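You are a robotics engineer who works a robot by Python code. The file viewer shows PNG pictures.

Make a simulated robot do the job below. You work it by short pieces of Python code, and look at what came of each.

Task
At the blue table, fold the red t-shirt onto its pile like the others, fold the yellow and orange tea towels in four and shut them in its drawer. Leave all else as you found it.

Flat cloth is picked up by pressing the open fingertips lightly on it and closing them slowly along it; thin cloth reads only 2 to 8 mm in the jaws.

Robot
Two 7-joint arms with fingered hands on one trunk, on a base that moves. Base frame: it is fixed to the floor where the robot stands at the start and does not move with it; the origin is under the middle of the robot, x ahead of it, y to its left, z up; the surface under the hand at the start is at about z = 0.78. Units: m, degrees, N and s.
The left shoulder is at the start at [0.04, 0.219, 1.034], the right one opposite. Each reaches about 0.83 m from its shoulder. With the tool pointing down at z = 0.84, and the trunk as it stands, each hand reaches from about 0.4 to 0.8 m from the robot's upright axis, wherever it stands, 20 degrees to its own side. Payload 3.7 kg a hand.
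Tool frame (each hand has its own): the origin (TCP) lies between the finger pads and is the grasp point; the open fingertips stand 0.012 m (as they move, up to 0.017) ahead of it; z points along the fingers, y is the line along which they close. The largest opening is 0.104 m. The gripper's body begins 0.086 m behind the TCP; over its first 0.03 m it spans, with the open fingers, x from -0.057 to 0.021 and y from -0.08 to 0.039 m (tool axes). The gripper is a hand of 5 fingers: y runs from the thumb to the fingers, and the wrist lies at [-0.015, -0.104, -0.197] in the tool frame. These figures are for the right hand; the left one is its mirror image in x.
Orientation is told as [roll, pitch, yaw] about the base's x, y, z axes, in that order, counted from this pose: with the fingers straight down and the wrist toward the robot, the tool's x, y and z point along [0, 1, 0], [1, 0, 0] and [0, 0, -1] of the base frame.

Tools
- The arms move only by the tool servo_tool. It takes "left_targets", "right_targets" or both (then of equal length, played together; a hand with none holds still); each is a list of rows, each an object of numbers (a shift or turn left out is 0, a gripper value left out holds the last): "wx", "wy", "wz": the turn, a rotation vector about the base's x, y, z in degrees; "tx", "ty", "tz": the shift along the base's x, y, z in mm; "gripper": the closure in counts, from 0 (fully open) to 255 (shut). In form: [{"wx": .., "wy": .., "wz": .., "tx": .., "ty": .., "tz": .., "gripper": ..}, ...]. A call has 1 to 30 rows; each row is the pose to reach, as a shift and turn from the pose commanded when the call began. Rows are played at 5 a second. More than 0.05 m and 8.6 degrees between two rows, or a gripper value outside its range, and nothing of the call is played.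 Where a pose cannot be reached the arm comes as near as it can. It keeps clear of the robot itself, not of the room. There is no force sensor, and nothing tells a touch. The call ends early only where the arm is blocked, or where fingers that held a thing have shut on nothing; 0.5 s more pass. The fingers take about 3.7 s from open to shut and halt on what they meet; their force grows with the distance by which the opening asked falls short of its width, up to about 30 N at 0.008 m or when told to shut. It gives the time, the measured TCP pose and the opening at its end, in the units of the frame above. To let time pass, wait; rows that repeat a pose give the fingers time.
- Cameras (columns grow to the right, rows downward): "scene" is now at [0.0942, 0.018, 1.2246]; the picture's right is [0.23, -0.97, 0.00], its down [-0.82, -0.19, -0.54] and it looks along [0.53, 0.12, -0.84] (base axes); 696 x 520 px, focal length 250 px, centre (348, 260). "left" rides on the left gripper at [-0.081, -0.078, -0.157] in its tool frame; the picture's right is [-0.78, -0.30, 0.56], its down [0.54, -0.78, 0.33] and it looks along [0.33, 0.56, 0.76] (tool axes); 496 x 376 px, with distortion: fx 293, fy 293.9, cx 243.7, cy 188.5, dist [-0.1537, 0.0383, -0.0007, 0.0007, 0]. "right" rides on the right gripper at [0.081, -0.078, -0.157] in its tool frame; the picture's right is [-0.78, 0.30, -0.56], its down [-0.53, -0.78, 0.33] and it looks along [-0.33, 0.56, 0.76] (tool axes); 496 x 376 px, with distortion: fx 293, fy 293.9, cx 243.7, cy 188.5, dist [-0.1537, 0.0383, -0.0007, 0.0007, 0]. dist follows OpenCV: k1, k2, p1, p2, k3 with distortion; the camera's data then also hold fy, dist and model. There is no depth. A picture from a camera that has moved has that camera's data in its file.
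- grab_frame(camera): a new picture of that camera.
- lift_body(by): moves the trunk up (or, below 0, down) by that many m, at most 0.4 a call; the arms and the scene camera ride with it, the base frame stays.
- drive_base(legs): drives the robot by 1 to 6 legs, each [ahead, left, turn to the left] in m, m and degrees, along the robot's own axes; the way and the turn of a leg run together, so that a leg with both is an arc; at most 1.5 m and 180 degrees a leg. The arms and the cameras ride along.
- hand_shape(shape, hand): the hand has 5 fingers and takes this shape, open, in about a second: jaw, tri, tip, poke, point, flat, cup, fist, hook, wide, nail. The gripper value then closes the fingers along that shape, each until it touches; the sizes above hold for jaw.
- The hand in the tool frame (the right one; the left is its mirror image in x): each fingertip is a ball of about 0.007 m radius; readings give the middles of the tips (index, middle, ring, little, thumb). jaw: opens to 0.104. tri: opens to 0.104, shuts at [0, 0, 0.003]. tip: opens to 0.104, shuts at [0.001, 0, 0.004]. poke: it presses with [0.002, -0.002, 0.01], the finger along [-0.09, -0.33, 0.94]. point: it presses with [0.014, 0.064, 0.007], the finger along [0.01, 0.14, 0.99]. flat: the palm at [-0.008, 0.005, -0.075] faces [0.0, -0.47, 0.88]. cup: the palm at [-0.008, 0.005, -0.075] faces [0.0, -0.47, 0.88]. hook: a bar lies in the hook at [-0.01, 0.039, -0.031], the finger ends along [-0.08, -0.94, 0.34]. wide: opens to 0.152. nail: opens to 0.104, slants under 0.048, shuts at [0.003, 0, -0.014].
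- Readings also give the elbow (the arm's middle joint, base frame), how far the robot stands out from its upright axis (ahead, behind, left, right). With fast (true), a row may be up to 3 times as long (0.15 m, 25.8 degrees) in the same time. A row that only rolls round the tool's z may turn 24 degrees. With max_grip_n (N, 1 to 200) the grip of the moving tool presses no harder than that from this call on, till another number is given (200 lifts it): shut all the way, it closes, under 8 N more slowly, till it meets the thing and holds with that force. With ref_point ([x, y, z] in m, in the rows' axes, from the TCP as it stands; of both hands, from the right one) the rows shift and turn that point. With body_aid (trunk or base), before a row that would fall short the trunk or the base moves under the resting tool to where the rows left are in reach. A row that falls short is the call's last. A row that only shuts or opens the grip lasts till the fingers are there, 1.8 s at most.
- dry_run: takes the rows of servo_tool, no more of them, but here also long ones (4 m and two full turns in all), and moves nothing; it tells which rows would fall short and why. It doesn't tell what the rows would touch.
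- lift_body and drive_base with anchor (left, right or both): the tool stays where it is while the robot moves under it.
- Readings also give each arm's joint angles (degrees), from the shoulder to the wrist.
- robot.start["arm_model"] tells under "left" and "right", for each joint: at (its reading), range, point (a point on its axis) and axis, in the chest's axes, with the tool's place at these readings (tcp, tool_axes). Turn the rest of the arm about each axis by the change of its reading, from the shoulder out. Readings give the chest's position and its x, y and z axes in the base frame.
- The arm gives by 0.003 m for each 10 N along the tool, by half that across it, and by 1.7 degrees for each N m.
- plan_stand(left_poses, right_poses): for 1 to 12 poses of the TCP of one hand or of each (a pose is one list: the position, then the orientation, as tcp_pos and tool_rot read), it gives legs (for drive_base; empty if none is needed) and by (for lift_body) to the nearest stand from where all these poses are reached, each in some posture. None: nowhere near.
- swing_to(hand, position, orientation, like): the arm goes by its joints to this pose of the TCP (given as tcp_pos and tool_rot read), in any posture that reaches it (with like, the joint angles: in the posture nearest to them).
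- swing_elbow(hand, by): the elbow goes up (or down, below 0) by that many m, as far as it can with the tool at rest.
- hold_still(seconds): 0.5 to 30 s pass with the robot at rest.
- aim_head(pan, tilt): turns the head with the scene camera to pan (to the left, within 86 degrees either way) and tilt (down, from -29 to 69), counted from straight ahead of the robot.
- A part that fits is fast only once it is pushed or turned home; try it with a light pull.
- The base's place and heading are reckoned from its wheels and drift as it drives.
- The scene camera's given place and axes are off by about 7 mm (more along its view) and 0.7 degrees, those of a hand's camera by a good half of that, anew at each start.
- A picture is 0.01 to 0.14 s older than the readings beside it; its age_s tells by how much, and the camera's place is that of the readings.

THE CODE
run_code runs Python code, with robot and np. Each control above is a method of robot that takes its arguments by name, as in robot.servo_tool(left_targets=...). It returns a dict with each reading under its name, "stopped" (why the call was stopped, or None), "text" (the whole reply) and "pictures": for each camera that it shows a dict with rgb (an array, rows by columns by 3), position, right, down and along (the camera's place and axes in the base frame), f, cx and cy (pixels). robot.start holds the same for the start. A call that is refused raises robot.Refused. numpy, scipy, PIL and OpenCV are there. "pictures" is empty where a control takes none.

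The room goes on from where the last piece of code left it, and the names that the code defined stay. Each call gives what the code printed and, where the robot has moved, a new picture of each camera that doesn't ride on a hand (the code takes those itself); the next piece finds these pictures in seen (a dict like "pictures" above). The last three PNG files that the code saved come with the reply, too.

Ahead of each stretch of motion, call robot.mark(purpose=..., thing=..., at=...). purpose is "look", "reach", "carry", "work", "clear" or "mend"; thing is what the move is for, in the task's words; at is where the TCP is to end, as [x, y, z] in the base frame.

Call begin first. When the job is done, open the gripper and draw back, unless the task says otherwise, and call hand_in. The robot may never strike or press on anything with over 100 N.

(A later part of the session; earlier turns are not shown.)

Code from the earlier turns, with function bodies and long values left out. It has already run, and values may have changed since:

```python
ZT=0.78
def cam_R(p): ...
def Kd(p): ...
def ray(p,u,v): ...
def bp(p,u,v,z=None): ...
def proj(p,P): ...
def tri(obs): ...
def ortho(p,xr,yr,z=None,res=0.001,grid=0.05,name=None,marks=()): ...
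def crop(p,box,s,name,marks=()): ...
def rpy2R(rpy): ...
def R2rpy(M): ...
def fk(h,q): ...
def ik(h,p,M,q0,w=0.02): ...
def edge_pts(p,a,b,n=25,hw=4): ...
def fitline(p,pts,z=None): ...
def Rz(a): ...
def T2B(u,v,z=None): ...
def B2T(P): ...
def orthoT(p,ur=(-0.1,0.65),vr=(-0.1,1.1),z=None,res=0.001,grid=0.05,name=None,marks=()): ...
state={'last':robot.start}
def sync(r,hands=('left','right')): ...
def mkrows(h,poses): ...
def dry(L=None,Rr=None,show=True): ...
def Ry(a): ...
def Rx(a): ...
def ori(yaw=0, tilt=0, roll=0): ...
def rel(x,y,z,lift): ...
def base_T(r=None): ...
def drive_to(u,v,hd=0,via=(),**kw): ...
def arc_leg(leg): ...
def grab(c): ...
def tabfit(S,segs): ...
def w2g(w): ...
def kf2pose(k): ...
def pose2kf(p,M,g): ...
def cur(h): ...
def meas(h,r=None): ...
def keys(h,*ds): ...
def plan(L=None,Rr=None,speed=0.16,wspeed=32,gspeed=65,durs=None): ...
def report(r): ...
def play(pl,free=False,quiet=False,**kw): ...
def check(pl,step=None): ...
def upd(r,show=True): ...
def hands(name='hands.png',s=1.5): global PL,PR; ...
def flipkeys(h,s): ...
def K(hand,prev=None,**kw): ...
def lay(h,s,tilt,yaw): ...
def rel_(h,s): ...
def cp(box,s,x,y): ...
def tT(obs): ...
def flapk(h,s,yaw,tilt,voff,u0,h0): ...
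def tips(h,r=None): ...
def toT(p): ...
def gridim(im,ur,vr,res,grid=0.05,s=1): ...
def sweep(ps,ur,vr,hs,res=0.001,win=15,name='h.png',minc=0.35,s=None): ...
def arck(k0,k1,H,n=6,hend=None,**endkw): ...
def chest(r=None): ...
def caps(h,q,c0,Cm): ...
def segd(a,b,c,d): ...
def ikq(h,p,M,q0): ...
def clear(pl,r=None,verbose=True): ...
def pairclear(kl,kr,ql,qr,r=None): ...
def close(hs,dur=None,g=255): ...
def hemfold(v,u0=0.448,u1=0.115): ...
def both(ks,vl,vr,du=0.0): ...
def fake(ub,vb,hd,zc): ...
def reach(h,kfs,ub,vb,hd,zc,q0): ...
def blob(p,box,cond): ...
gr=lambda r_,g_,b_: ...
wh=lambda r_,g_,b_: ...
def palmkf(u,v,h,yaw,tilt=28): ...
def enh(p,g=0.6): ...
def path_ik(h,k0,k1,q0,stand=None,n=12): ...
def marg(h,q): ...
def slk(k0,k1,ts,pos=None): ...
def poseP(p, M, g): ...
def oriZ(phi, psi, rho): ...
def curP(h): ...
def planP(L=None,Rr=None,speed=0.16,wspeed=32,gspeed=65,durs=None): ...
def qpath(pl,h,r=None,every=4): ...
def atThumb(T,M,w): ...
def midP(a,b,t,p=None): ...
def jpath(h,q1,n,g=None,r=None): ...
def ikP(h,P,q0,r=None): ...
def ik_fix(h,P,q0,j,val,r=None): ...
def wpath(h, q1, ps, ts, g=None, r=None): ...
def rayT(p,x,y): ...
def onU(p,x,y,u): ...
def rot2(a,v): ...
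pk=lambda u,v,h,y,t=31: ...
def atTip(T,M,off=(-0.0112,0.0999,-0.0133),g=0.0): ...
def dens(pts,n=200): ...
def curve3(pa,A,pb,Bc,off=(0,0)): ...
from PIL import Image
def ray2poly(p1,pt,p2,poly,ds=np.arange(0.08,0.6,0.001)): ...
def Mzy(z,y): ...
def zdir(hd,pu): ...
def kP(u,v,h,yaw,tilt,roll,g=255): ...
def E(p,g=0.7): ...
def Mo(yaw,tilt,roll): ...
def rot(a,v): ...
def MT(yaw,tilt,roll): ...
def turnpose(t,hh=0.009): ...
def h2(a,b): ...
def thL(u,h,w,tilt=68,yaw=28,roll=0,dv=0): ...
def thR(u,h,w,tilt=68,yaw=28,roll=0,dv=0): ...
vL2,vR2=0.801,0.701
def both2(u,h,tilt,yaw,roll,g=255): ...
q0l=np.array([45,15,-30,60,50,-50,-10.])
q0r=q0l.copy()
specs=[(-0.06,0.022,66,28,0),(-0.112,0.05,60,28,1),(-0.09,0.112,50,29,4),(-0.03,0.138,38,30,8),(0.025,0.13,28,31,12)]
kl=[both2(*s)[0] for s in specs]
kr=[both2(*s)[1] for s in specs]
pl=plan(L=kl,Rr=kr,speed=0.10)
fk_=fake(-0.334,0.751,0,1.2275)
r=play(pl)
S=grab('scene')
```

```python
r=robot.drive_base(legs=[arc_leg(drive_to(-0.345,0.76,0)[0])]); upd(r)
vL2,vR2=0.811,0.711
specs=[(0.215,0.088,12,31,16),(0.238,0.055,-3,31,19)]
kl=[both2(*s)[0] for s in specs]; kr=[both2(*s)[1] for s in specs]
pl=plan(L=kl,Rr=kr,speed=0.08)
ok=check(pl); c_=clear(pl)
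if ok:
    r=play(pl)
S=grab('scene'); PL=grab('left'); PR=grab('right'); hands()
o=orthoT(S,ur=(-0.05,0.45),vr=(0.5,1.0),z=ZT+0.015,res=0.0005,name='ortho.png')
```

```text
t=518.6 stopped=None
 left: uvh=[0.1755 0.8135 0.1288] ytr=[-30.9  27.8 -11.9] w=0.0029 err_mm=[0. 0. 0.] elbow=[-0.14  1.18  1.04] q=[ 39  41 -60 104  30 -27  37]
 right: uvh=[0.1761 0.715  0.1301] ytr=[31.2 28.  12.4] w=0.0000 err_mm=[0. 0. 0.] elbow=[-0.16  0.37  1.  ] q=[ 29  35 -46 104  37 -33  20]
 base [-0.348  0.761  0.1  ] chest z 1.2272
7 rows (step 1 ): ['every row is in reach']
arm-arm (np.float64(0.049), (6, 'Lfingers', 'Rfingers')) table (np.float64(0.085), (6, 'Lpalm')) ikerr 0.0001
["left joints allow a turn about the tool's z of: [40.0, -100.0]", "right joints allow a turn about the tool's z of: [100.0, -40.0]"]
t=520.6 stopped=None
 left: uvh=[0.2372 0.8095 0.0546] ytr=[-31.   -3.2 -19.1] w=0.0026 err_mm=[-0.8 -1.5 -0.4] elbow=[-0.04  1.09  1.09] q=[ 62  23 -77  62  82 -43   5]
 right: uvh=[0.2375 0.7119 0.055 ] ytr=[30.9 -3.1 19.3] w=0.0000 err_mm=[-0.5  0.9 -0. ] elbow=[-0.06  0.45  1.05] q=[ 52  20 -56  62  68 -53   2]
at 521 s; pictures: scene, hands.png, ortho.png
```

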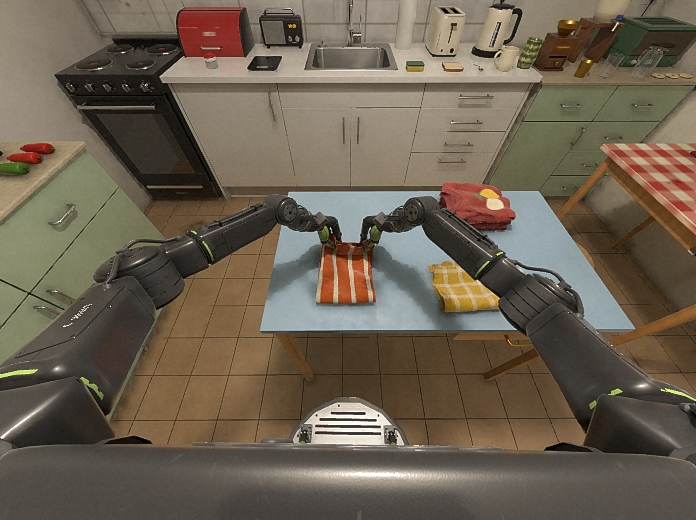

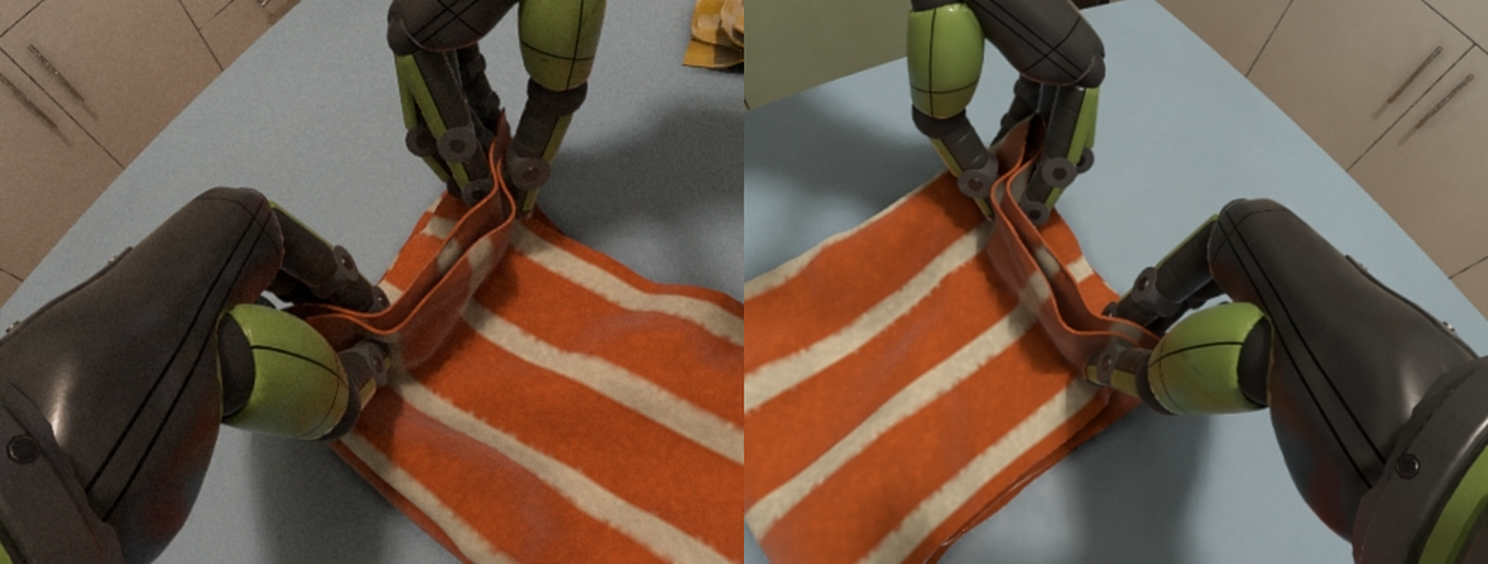

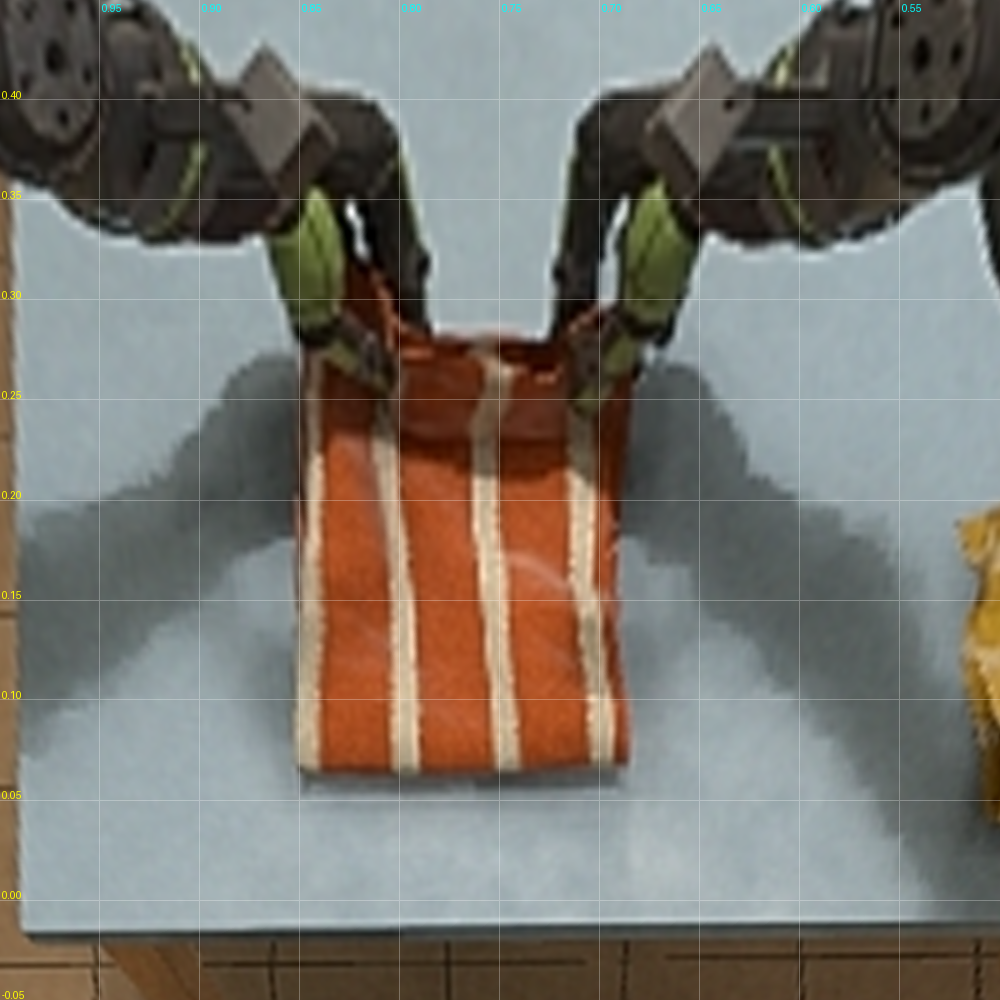

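```python
print([np.round(B2T(bp(PL,x/1.5,y/1.5,ZT+0.008)),3) for x,y in [(423,215),(385,277)]],[np.round(B2T(bp(PR,(x-744)/1.5,y/1.5,ZT+0.008)),3) for x,y in [(1078,240),(1095,272)]])
specs=[(0.252,0.043,-5,31,19,255),(0.256,0.031,-5,31,19,255)]
kl=[both2(*s)[0] for s in specs]; kr=[both2(*s)[1] for s in specs]
pl=plan(L=kl,Rr=kr,speed=0.05)
ok=check(pl); c_=clear(pl)
if ok:
    r=play(pl)
S=grab('scene'); PL=grab('left'); PR=grab('right'); hands()
o=orthoT(S,ur=(-0.05,0.45),vr=(0.5,1.0),z=ZT+0.015,res=0.0005,name='ortho.png')
```

```text
[array([0.289, 0.712, 0.788]), array([0.283, 0.759, 0.788])] [array([0.294, 0.787, 0.788]), array([0.288, 0.763, 0.788])]
4 rows (step 1 ): ['every row is in reach']
arm-arm (np.float64(0.048), (0, 'Lfingers', 'Rfingers')) table (np.float64(0.061), (3, 'Rpalm')) ikerr 0.0003
["left joints allow a turn about the tool's z of: [20.0, -80.0]", "right joints allow a turn about the tool's z of: [80.0, -20.0]"]
t=521.9 stopped=None
 left: uvh=[0.2558 0.81   0.0298] ytr=[-31.   -4.9 -19.2] w=0.0026 err_mm=[-0.2 -1.  -1.2] elbow=[-0.04  1.05  1.08] q=[ 61  16 -75  48  87 -44  -5]
 right: uvh=[0.2562 0.712  0.031 ] ytr=[31.  -5.  19.1] w=0.0000 err_mm=[0.2 1.  0. ] elbow=[-0.05  0.48  1.05] q=[ 54  14 -56  48  71 -52  -6]
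at 522 s; pictures: scene, hands.png, ortho.png
```

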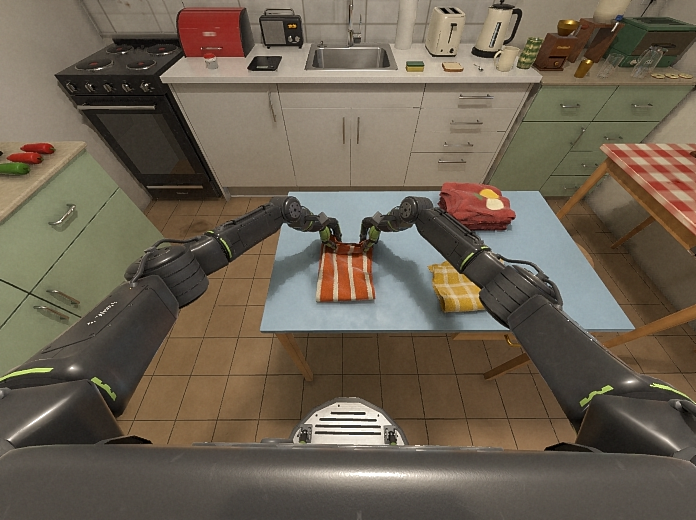

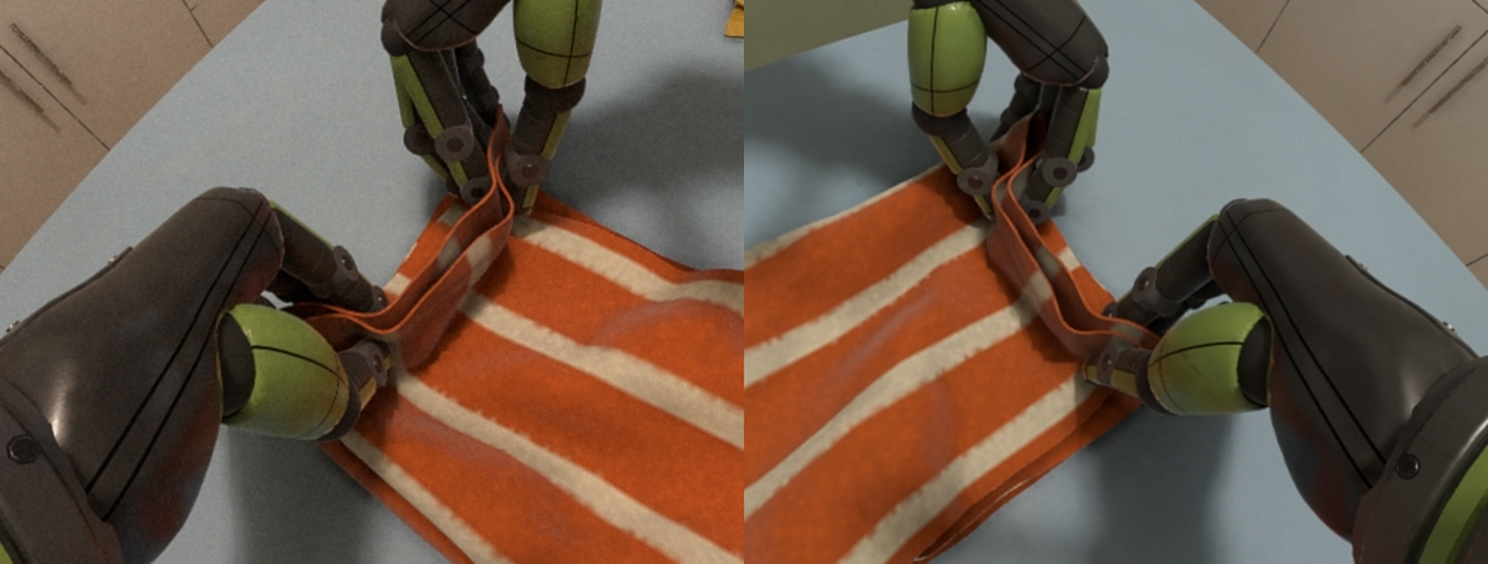

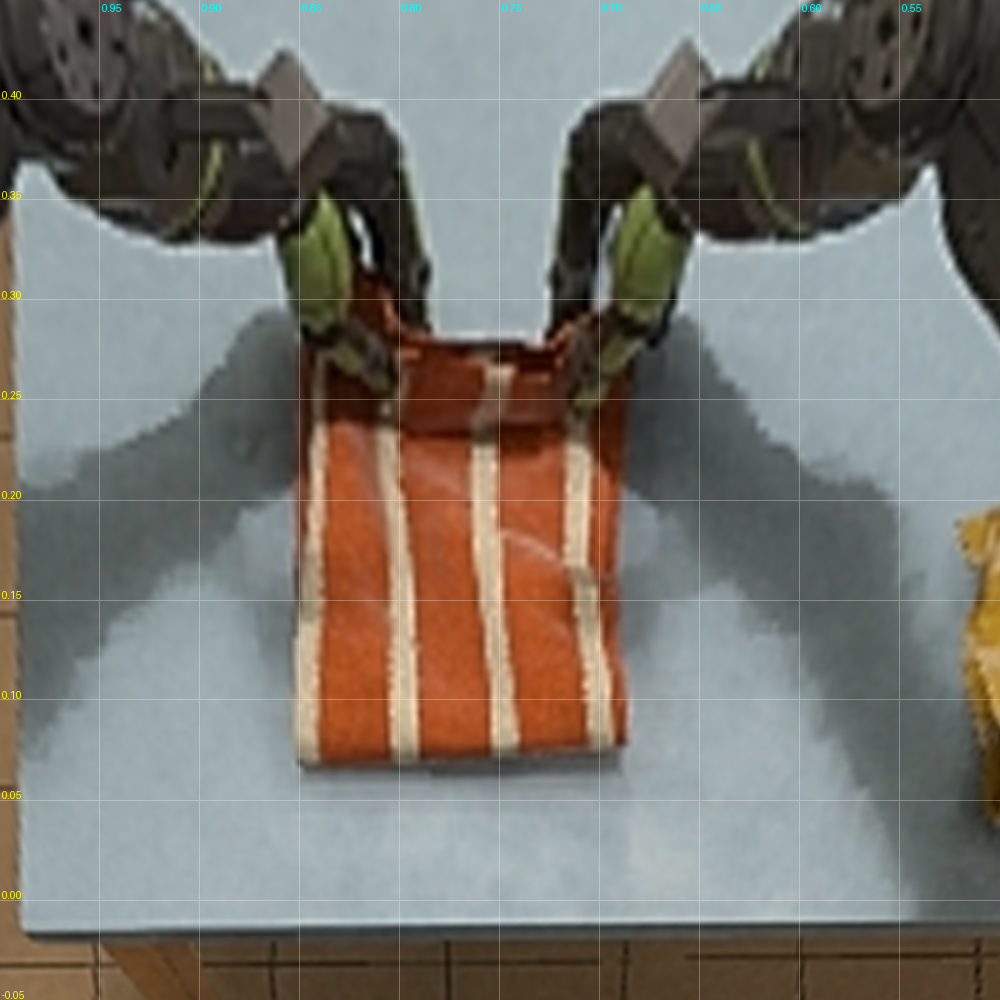

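```python
robot.mark(purpose='clear', thing='orange tea towel', at=[float(x) for x in T2B(0.27,vR2-0.02,ZT+0.09)])
specs=[(0.263,0.031,-4,30,18,w2g(0.014)),(0.276,0.032,-2,29,17,w2g(0.034)),(0.291,0.038,1,28,16,w2g(0.04)),(0.296,0.06,4,27,14,w2g(0.04)),(0.265,0.10,6,25,10,w2g(0.04))]
kl=[both2(*s)[0] for s in specs]; kr=[both2(*s)[1] for s in specs]
for i,d in enumerate([0.002,0.006,0.008,0.014,0.03]): kl[i][1]+=d; kr[i][1]-=d*(1.5 if i>2 else 1)
pl=plan(L=kl,Rr=kr,speed=0.07)
ok=check(pl); c_=clear(pl)
if ok:
    r=play(pl)
S=grab('scene'); PL=grab('left'); PR=grab('right'); hands()
o=orthoT(S,ur=(-0.05,0.45),vr=(0.5,1.0),z=ZT+0.015,res=0.0005,name='ortho.png')
```

```text
14 rows (step 1 ): ['every row is in reach']
arm-arm (np.float64(0.049), (0, 'Lfingers', 'Rfingers')) table (np.float64(0.061), (0, 'Lpalm')) ikerr 0.0003
["left joints allow a turn about the tool's z of: [10.0, -120.0]", "right joints allow a turn about the tool's z of: [120.0, -60.0]"]
t=525.7 stopped=None
 left: uvh=[0.2638 0.84   0.0997] ytr=[-25.    5.9  -9.9] w=0.0397 err_mm=[-1.2 -1.  -0.3] elbow=[-0.05  1.13  1.11] q=[ 65  31 -80  76  61 -38  27]
 right: uvh=[0.2644 0.6657 0.1001] ytr=[24.8  6.   9.8] w=0.0397 err_mm=[-0.6 -0.3  0.1] elbow=[-0.07  0.41  1.06] q=[ 52  28 -57  76  54 -49  16]
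at 526 s; pictures: scene, hands.png, ortho.png
```

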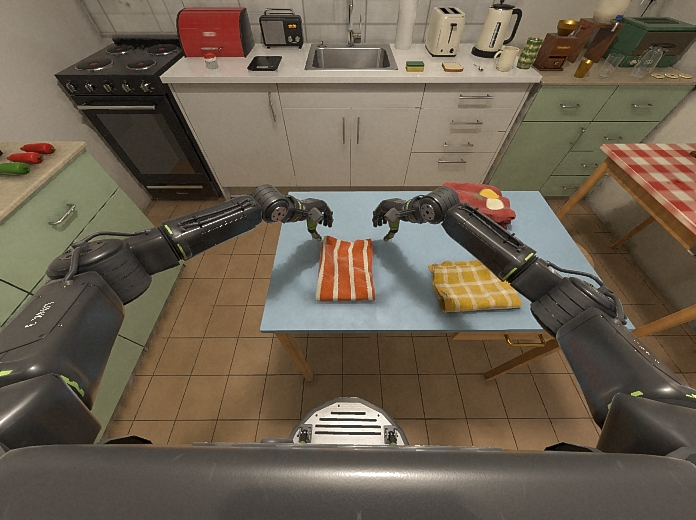

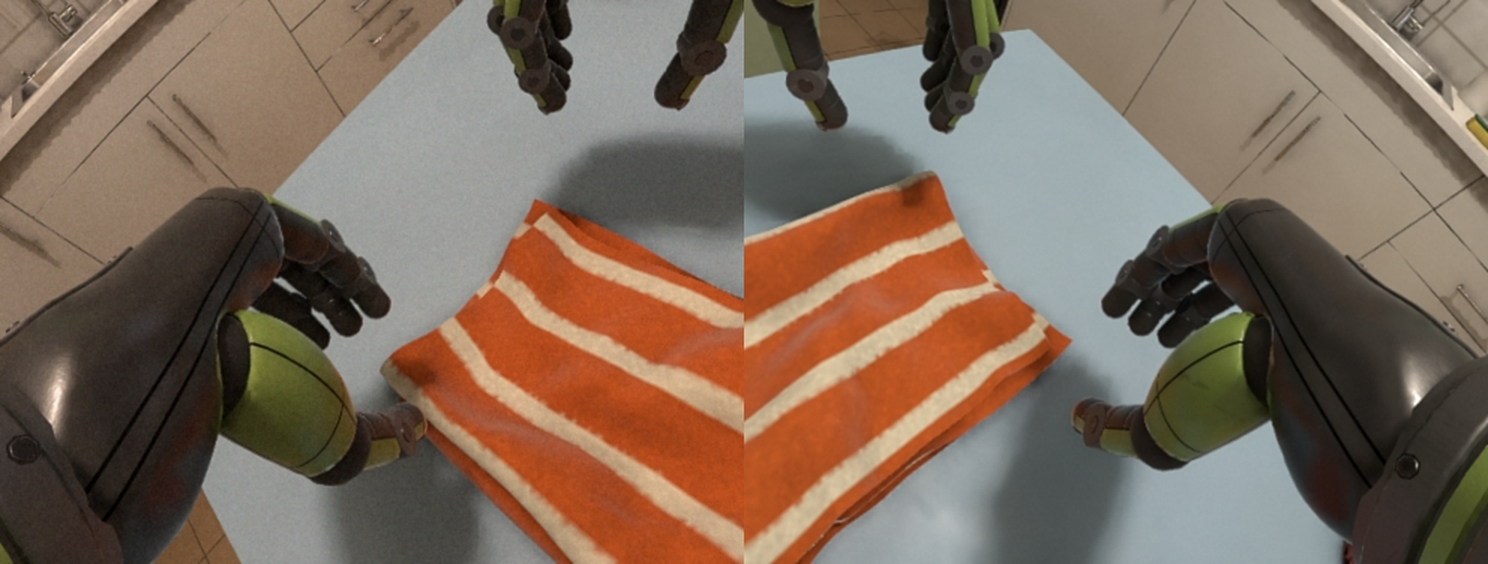

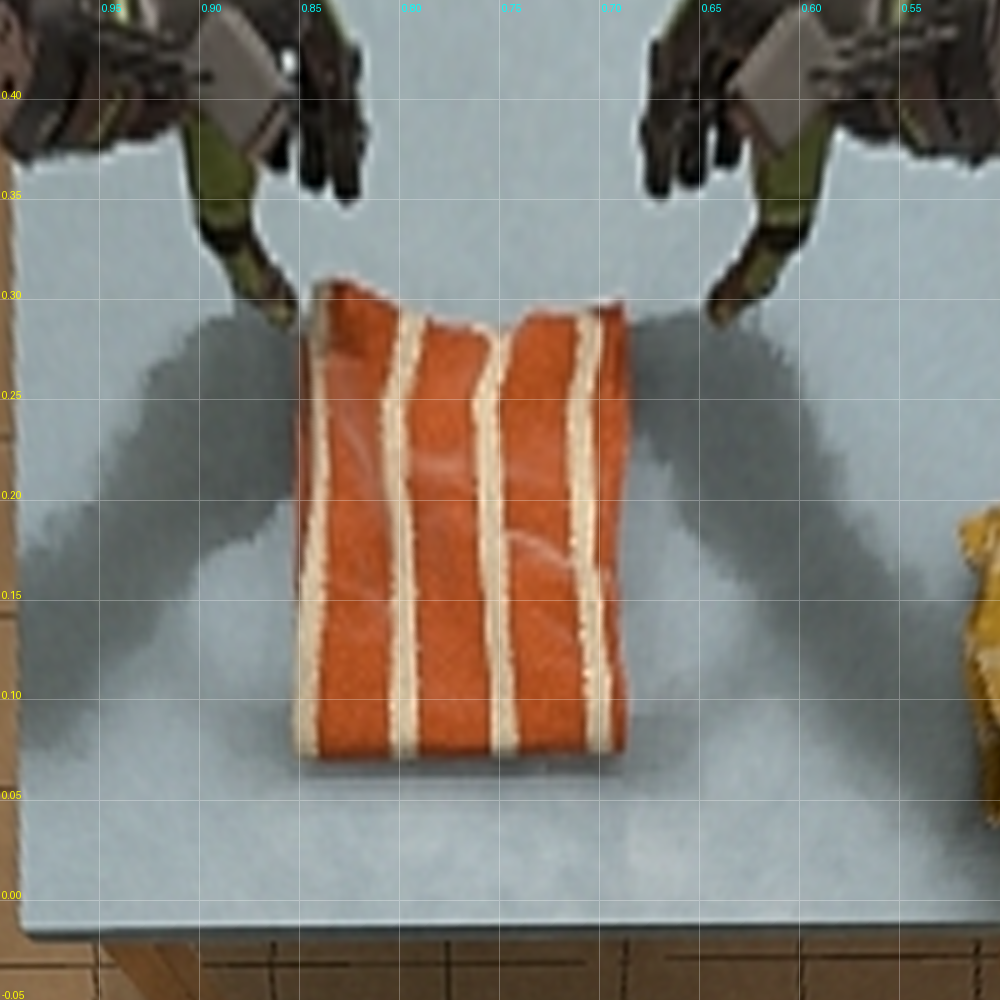

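```python
kl=keys('left',dict(u=0.19,v=0.785,h=0.085,yaw=-22,tilt=3,roll=-2),dict(u=0.158,v=0.764,h=0.05,yaw=-20,tilt=1.5,roll=0),dict(u=0.156,v=0.763,h=0.0175))
kr=keys('right',dict(u=0.21,v=0.58,h=0.135,yaw=14,tilt=26,roll=4),dict(u=0.15,v=0.52,h=0.15,yaw=7,tilt=44,roll=1),dict(u=0.125,v=0.505,h=0.155,yaw=5,tilt=54,roll=0,g=w2g(0.036)))
pl=plan(L=kl,Rr=kr,speed=0.12)
ok=check(pl); c_=clear(pl)
pl2=plan(L=kl+keys('left',dict(u=0.043,v=0.763,h=0.0175,yaw=-20,tilt=1.5,roll=0)),Rr=kr+[kr[-1]],speed=0.12)
ok2=check(pl2); c_=clear(pl2)
if ok and ok2:
    robot.mark(purpose='reach', thing='orange tea towel', at=[float(x) for x in T2B(0.156,0.763,ZT+0.0175)])
    r=play(pl)
    print(np.round(tips('left'),4))
    PL=grab('left'); PR=grab('right'); hands()
```

```text
10 rows (step 1 ): ['every row is in reach']
arm-arm (np.float64(0.073), (3, 'Lcam', 'Rcam')) table (np.float64(0.057), (9, 'Lpalm')) ikerr 0.0003
15 rows (step 1 ): ['every row is in reach']
arm-arm (np.float64(0.073), (3, 'Lcam', 'Rcam')) table (np.float64(0.057), (10, 'Lpalm')) ikerr 0.0003
["left joints allow a turn about the tool's z of: [40.0, -110.0]", "right joints allow a turn about the tool's z of: [50.0, -280.0]"]
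t=528.9 stopped=None
 left: uvh=[0.1545 0.7623 0.0182] ytr=[-20.1   1.3  -0.2] w=0.0400 err_mm=[-1.5 -0.7  0.7] elbow=[-0.06  1.08  1.06] q=[ 55  22 -87  89  24 -57  62]
 right: uvh=[0.1243 0.5051 0.1558] ytr=[ 4.7 54.   0.2] w=0.0368 err_mm=[-0.7  0.1  0.8] elbow=[-0.38  0.4   0.95] q=[-19  27  -4 120 -42 -13  65]
[[0.1774 0.7476 0.0143]
 [0.1844 0.7636 0.0152]
 [0.1892 0.7796 0.0189]
 [0.1967 0.7929 0.0304]
 [0.1283 0.7718 0.0145]]
at 529 s; pictures: scene, hands.png
```

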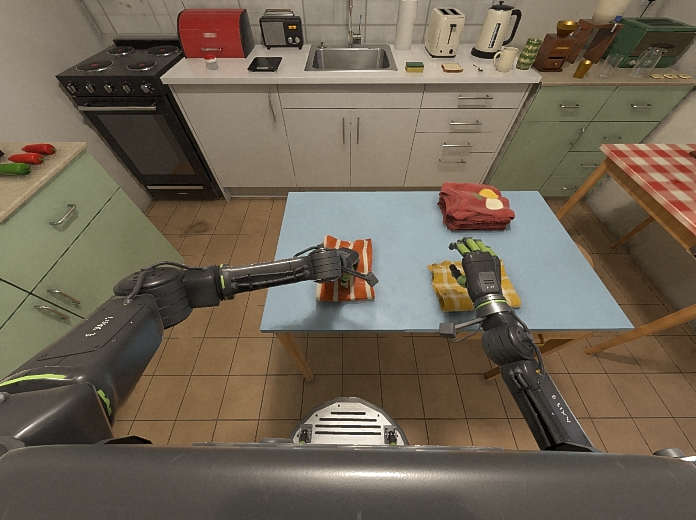

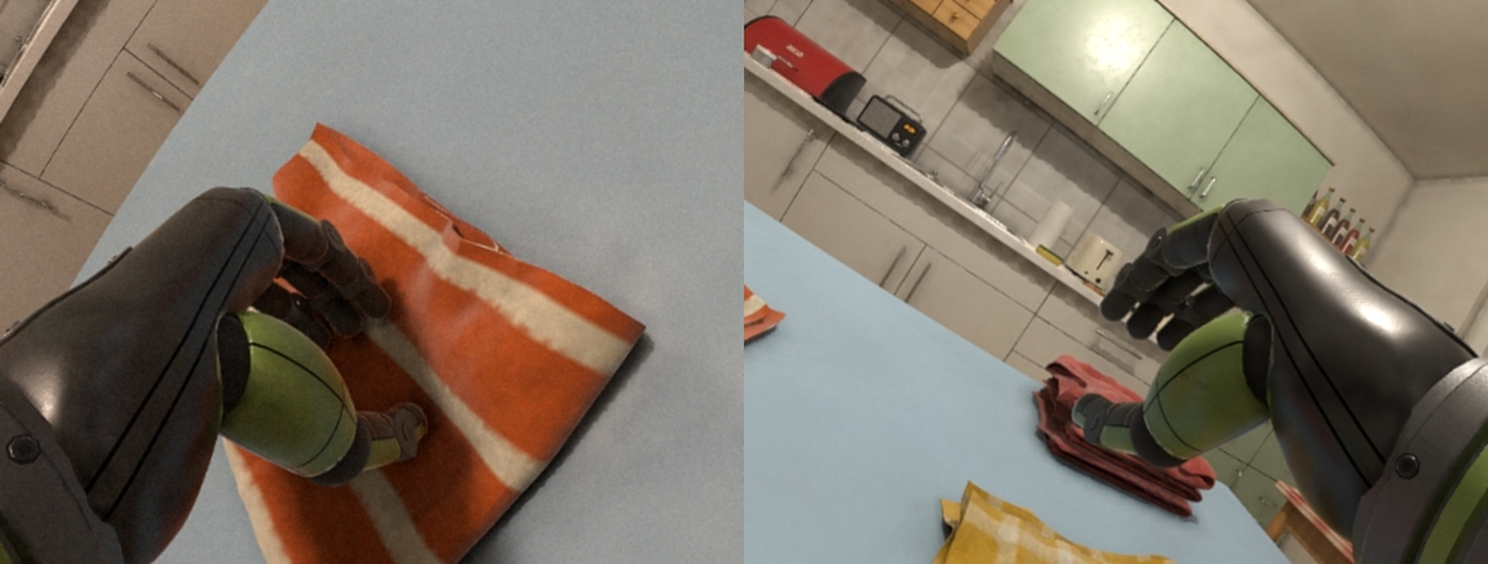

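```python
robot.mark(purpose='work', thing='orange tea towel', at=[float(x) for x in T2B(0.047,0.763,ZT+0.0145)])
pl=plan(L=keys('left',dict(u=0.154,h=0.0145),dict(u=0.11,h=0.0145),dict(u=0.047,h=0.0145)),speed=0.07)
r=play(pl)
S=grab('scene'); PL=grab('left'); PR=grab('right'); hands()
o=orthoT(S,ur=(-0.1,0.4),vr=(0.5,1.0),z=ZT+0.015,res=0.0005,name='ortho.png')
```

```text
["left joints allow a turn about the tool's z of: [60.0, -110.0]"]
t=531.2 stopped=None
 left: uvh=[0.0472 0.7622 0.0173] ytr=[-20.1   1.4  -0.2] w=0.0406 err_mm=[ 0.2 -0.8  2.8] elbow=[-0.09  1.1   1.03] q=[ 47  26 -90 110  11 -71  72]
 right: uvh=[0.1244 0.5053 0.1558] ytr=[ 4.8 54.1  0.1] w=0.0368 err_mm=[-0.6  0.3  0.8] elbow=[-0.38  0.4   0.95] q=[-19  27  -4 120 -42 -13  65]
at 531 s; pictures: scene, hands.png, ortho.png
```

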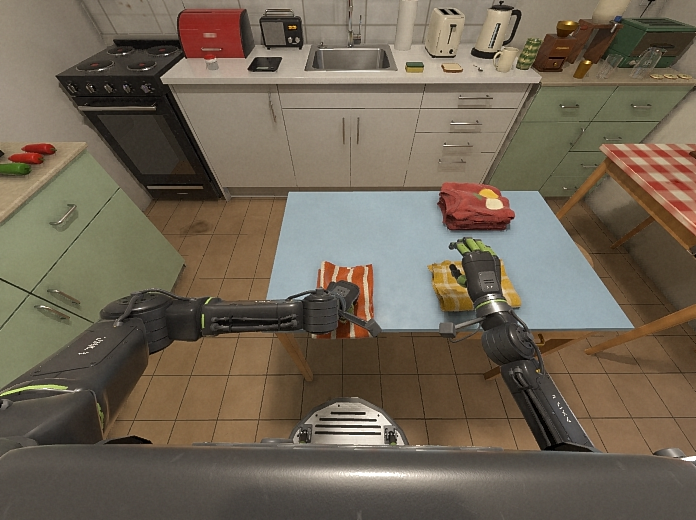

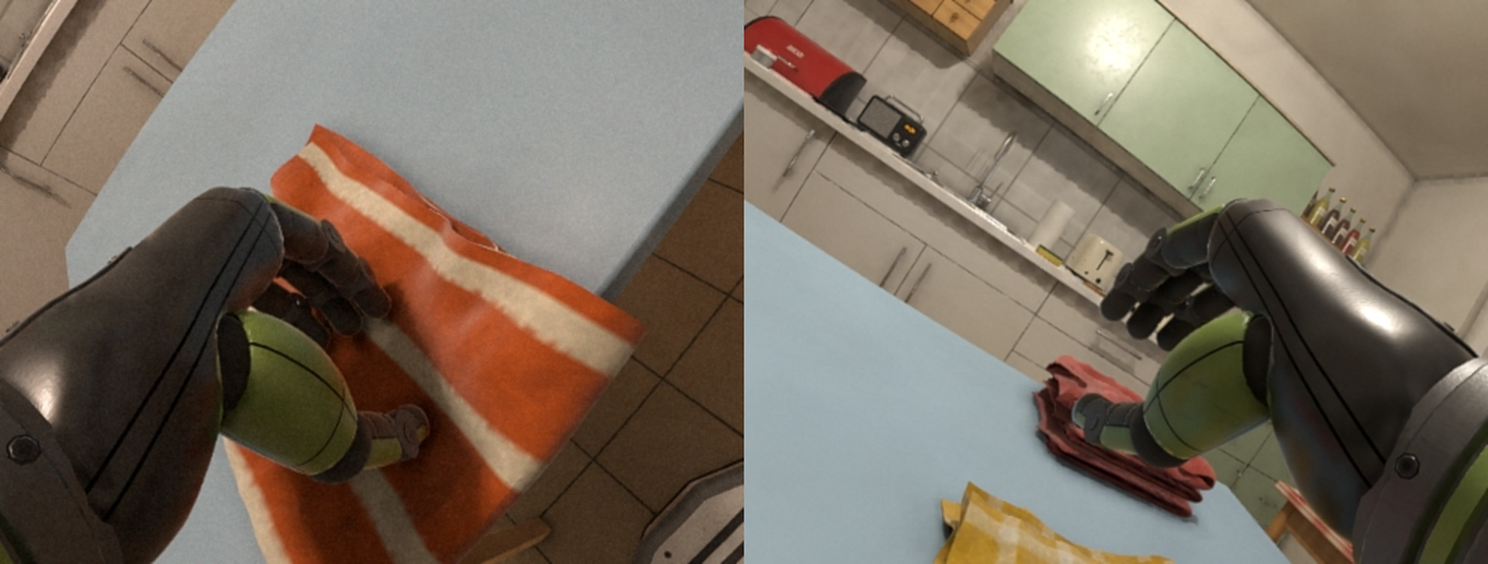

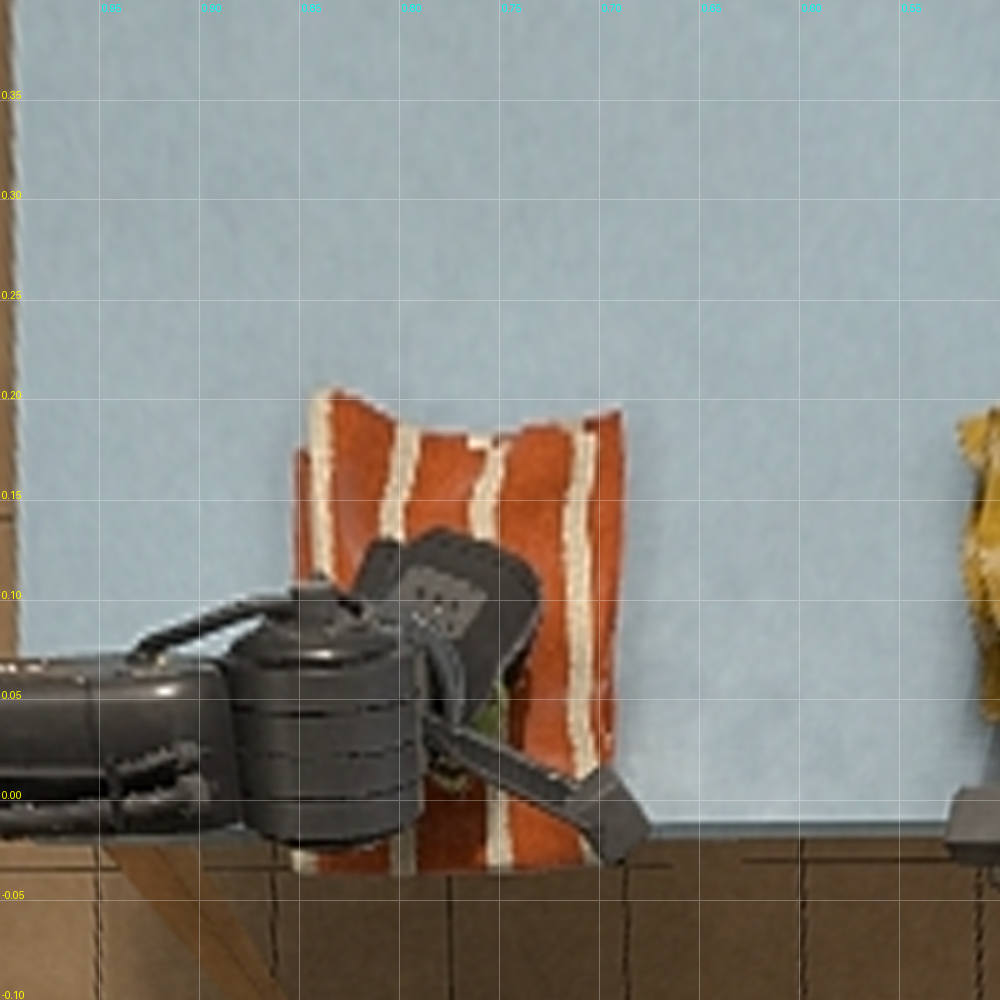

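```python
kl=keys('left',dict(u=0.036,h=0.0145))
r=play(plan(L=kl,speed=0.04))
kl=keys('left',dict(u=0.036,h=0.06),dict(u=0.07,v=0.86,h=0.16,tilt=22,yaw=-14,g=w2g(0.055)),dict(u=0.11,v=0.99,h=0.23,tilt=48,yaw=-5,g=w2g(0.07)))
pl=plan(L=kl,speed=0.18)
ok=check(pl); clear(pl)
fk_=fake(-0.66,0.45,0,1.2272-0.22)
q=np.array(state['last']['right_joint angles'])
for uu in (-0.005,-0.15,-0.29):
    p,M,_=kP(uu,0.245,-0.077,0,82,0); 
    print(uu, reach('right',[np.array([uu,0.245,-0.077,0,82,0,200.])],-0.66,0.45,0,1.007,np.array([20,10,-10,60,0,20,0.])))
print('left',reach('left',[np.array([-0.015,0.77,0.012,0,60,0,200.]),np.array([-0.1,0.6,0.15,-10,35,0,200.]),np.array([-0.25,0.35,-0.07,-15,30,0,200.])],-0.66,0.45,0,1.007,np.array([20,10,-10,60,0,20,0.])))
```

```text
["left joints allow a turn about the tool's z of: [60.0, -60.0]"]
t=532.1 stopped=None
 left: uvh=[0.036 0.763 0.017] ytr=[-20.1   1.3  -0.2] w=0.0415 err_mm=[-0.   0.   2.5] elbow=[-0.1   1.1   1.03] q=[ 46  27 -90 111  10 -72  73]
 right: uvh=[0.1244 0.5054 0.1559] ytr=[ 4.7 54.1  0.1] w=0.0368 err_mm=[-0.6  0.4  0.9] elbow=[-0.38  0.4   0.95] q=[-19  27  -4 120 -42 -13  65]
10 rows (step 1 ): ['every row is in reach']
arm-arm (np.float64(0.08), (0, 'Lcam', 'Rcam')) table (np.float64(0.089), (0, 'Lpalm')) ikerr 0.0
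-0.005 [(array([19.88930374,  1.17722454, -2.2022061 , 56.25677633,  3.44022219,
       42.80134017, -1.75040575]), np.float64(2.579531285880902e-05), array([-0.49443564,  0.22456936,  0.71625726]))]
-0.15 [(array([-8.15401233,  1.66429959, -1.71821784, 89.47513491,  3.85217279,
       37.65352649, -2.80054847]), np.float64(6.138760440832297e-06), array([-0.64625874,  0.22172516,  0.69067402]))]
-0.29 [(array([-32.54658683,   2.01982585,  -1.58723797, 106.03536539,
         3.51894699,  45.49215636,  -2.94058198]), np.float64(3.017831001918941e-05), array([-0.77485188,  0.2196813 ,  0.72914104]))]
left [(array([ 15.58793673,  22.41964104,  -1.48401883,  92.32491943,
        10.08589045, -10.51017422,  12.51747721]), np.float64(3.6101586951929375e-06), array([-0.52311508,  0.78905335,  0.73079272])), (array([ 39.42402366,  16.40024252, -15.02038626, 122.3070631 ,
        14.24388469, -83.51721897,  17.3723935 ]), np.float64(6.1018352464093015e-06), array([-0.41217955,  0.75310338,  0.78430523])), (array([  7.31909343,  -3.24231525, -55.33307901, 113.95264544,
       -37.61310364, -67.61074568,  39.21100949]), np.float64(4.60717462779817e-06), array([-0.56960514,  0.63420945,  0.69610316]))]
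at 532 s; pictures: scene
```

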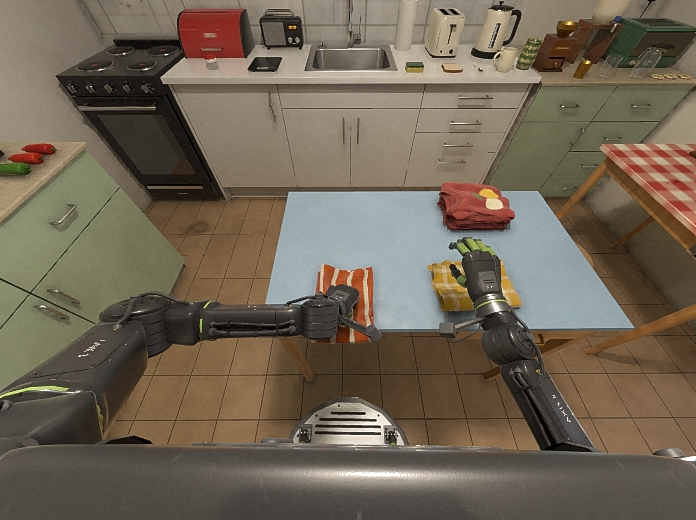

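```python
robot.mark(purpose='clear', thing='orange tea towel', at=[float(x) for x in T2B(0.11,0.99,ZT+0.23)])
r=play(pl,free=True)
robot.mark(purpose='reach', thing='drawer', at=[float(x) for x in T2B(-0.005,0.25,ZT-0.077)])
r=robot.drive_base(legs=[arc_leg(drive_to(-0.65,0.46,0)[0])]); upd(r)
S_hi=grab('scene')
if r['stopped'] is None:
    r=robot.lift_body(by=-0.21); upd(r)
S=grab('scene'); PL=grab('left'); PR=grab('right'); hands()
crop(S_hi,(260,170,520,330),5,'S_hi.png')
```

```text
["left joints allow a turn about the tool's z of: [50.0, -110.0]"]
t=535.3 stopped=None
 left: uvh=[0.1091 0.99   0.2297] ytr=[-5.3 48.   0.1] w=0.0696 err_mm=[-0.9  0.  -0.3] elbow=[-0.23  1.28  1.15] q=[ 41  73 -79 137 -38 -61 103]
 right: uvh=[0.1239 0.5064 0.1563] ytr=[ 4.8 54.1  0. ] w=0.0368 err_mm=[-1.1  1.4  1.3] elbow=[-0.38  0.4   0.95] q=[-19  27  -4 120 -42 -13  65]
t=542.1 stopped=stopped in leg 1: the robot was blocked (the scanner: something stands in the base's way); the commanded pose is now the measured one
 left: uvh=[-0.1273  0.7559  0.2299] ytr=[-5.8 48.   0.1] w=0.0696 err_mm=[0. 0. 0.] elbow=[-0.47  1.05  1.15] q=[ 42  73 -79 137 -38 -61 103]
 right: uvh=[-0.1163  0.2724  0.1556] ytr=[ 4.4 54.1 -0. ] w=0.0368 err_mm=[0. 0. 0.] elbow=[-0.62  0.17  0.95] q=[-19  27  -4 120 -42 -13  65]
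 base [-0.584  0.53  -0.3  ] chest z 1.2265
at 542 s; pictures: scene, hands.png, S_hi.png
```

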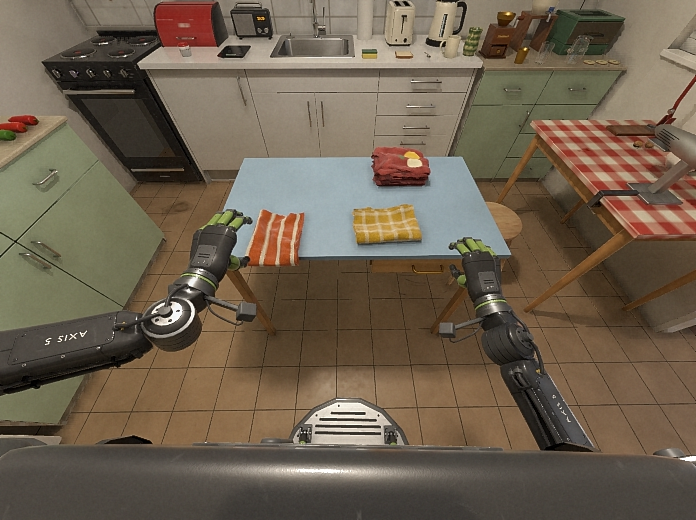

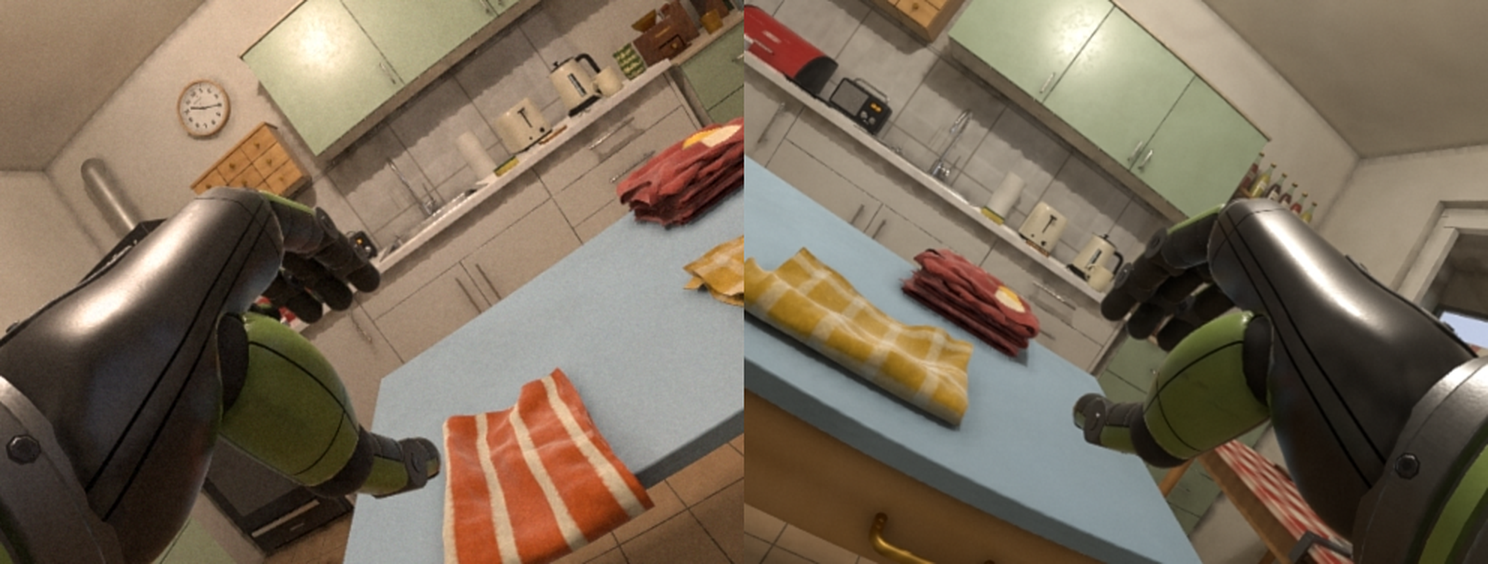

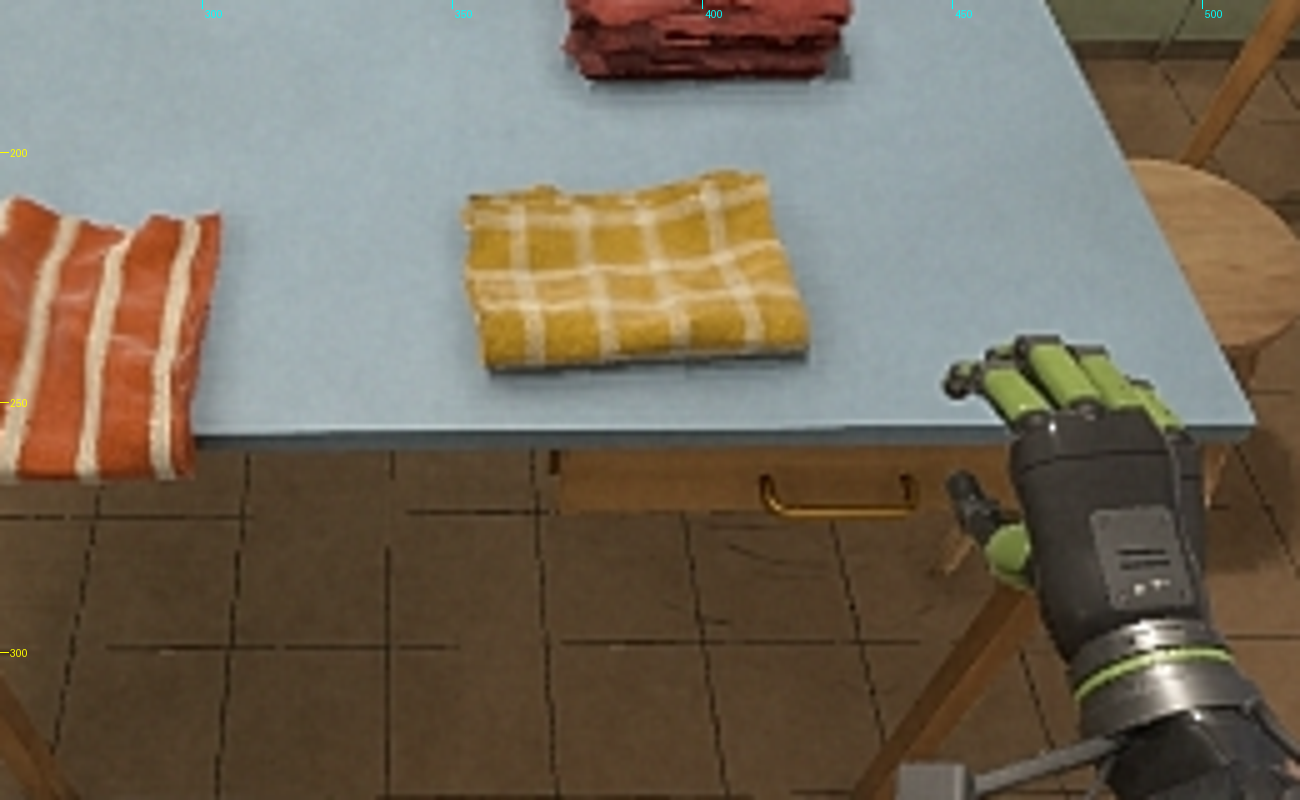

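```python
print(r['text'][:600]); print(r['stands out'])
robot.mark(purpose='look', thing='what stands behind the robot', at=[float(x) for x in curP('right')[0]])
r=robot.aim_head(pan=-86,tilt=50); upd(r,show=False)
Sb=grab('scene')
Image.fromarray(Sb['rgb']).resize((1392,1040),Image.LANCZOS).save('back.png')
o=orthoT(Sb,ur=(-1.5,0.2),vr=(-1.0,1.0),z=0.0,res=0.002,grid=0.1,name='floor.png')
```

```text
time_s: 542.1
left_tcp_pos: [0.392, 0.6626, 1.0099]
left_tool_rot: [0.1, -48.0, -18.2]
left_gripper_width: 0.0696
left_shape: jaw
left_fingertips: [[-0.0065, 0.0423, 0.0041], [0.0109, 0.0413, 0.0042], [0.0267, 0.0429, -0.0007], [0.0433, 0.0443, -0.013], [0.0007, -0.0434, 0.0031]]
left_joint angles: [41.5, 72.9, -79.1, 136.7, -37.9, -61.2, 102.7]
left_elbow: [0.1229, 1.0181, 1.1461]
right_tcp_pos: [0.2989, 0.188, 0.9356]
right_tool_rot: [0.0, -54.1, -8.0]
right_gripper_width: 0.0368
right_shape: jaw
right_fingertips: [[0.0055, 0.0253, 0.0041], [-0.0111, 0.0242, 0.0044], [-0.0286, 0.0262, -0.000
[0.5, 0.3, 0.58, 0.43]
at 544 s; pictures: scene, back.png, floor.png
```

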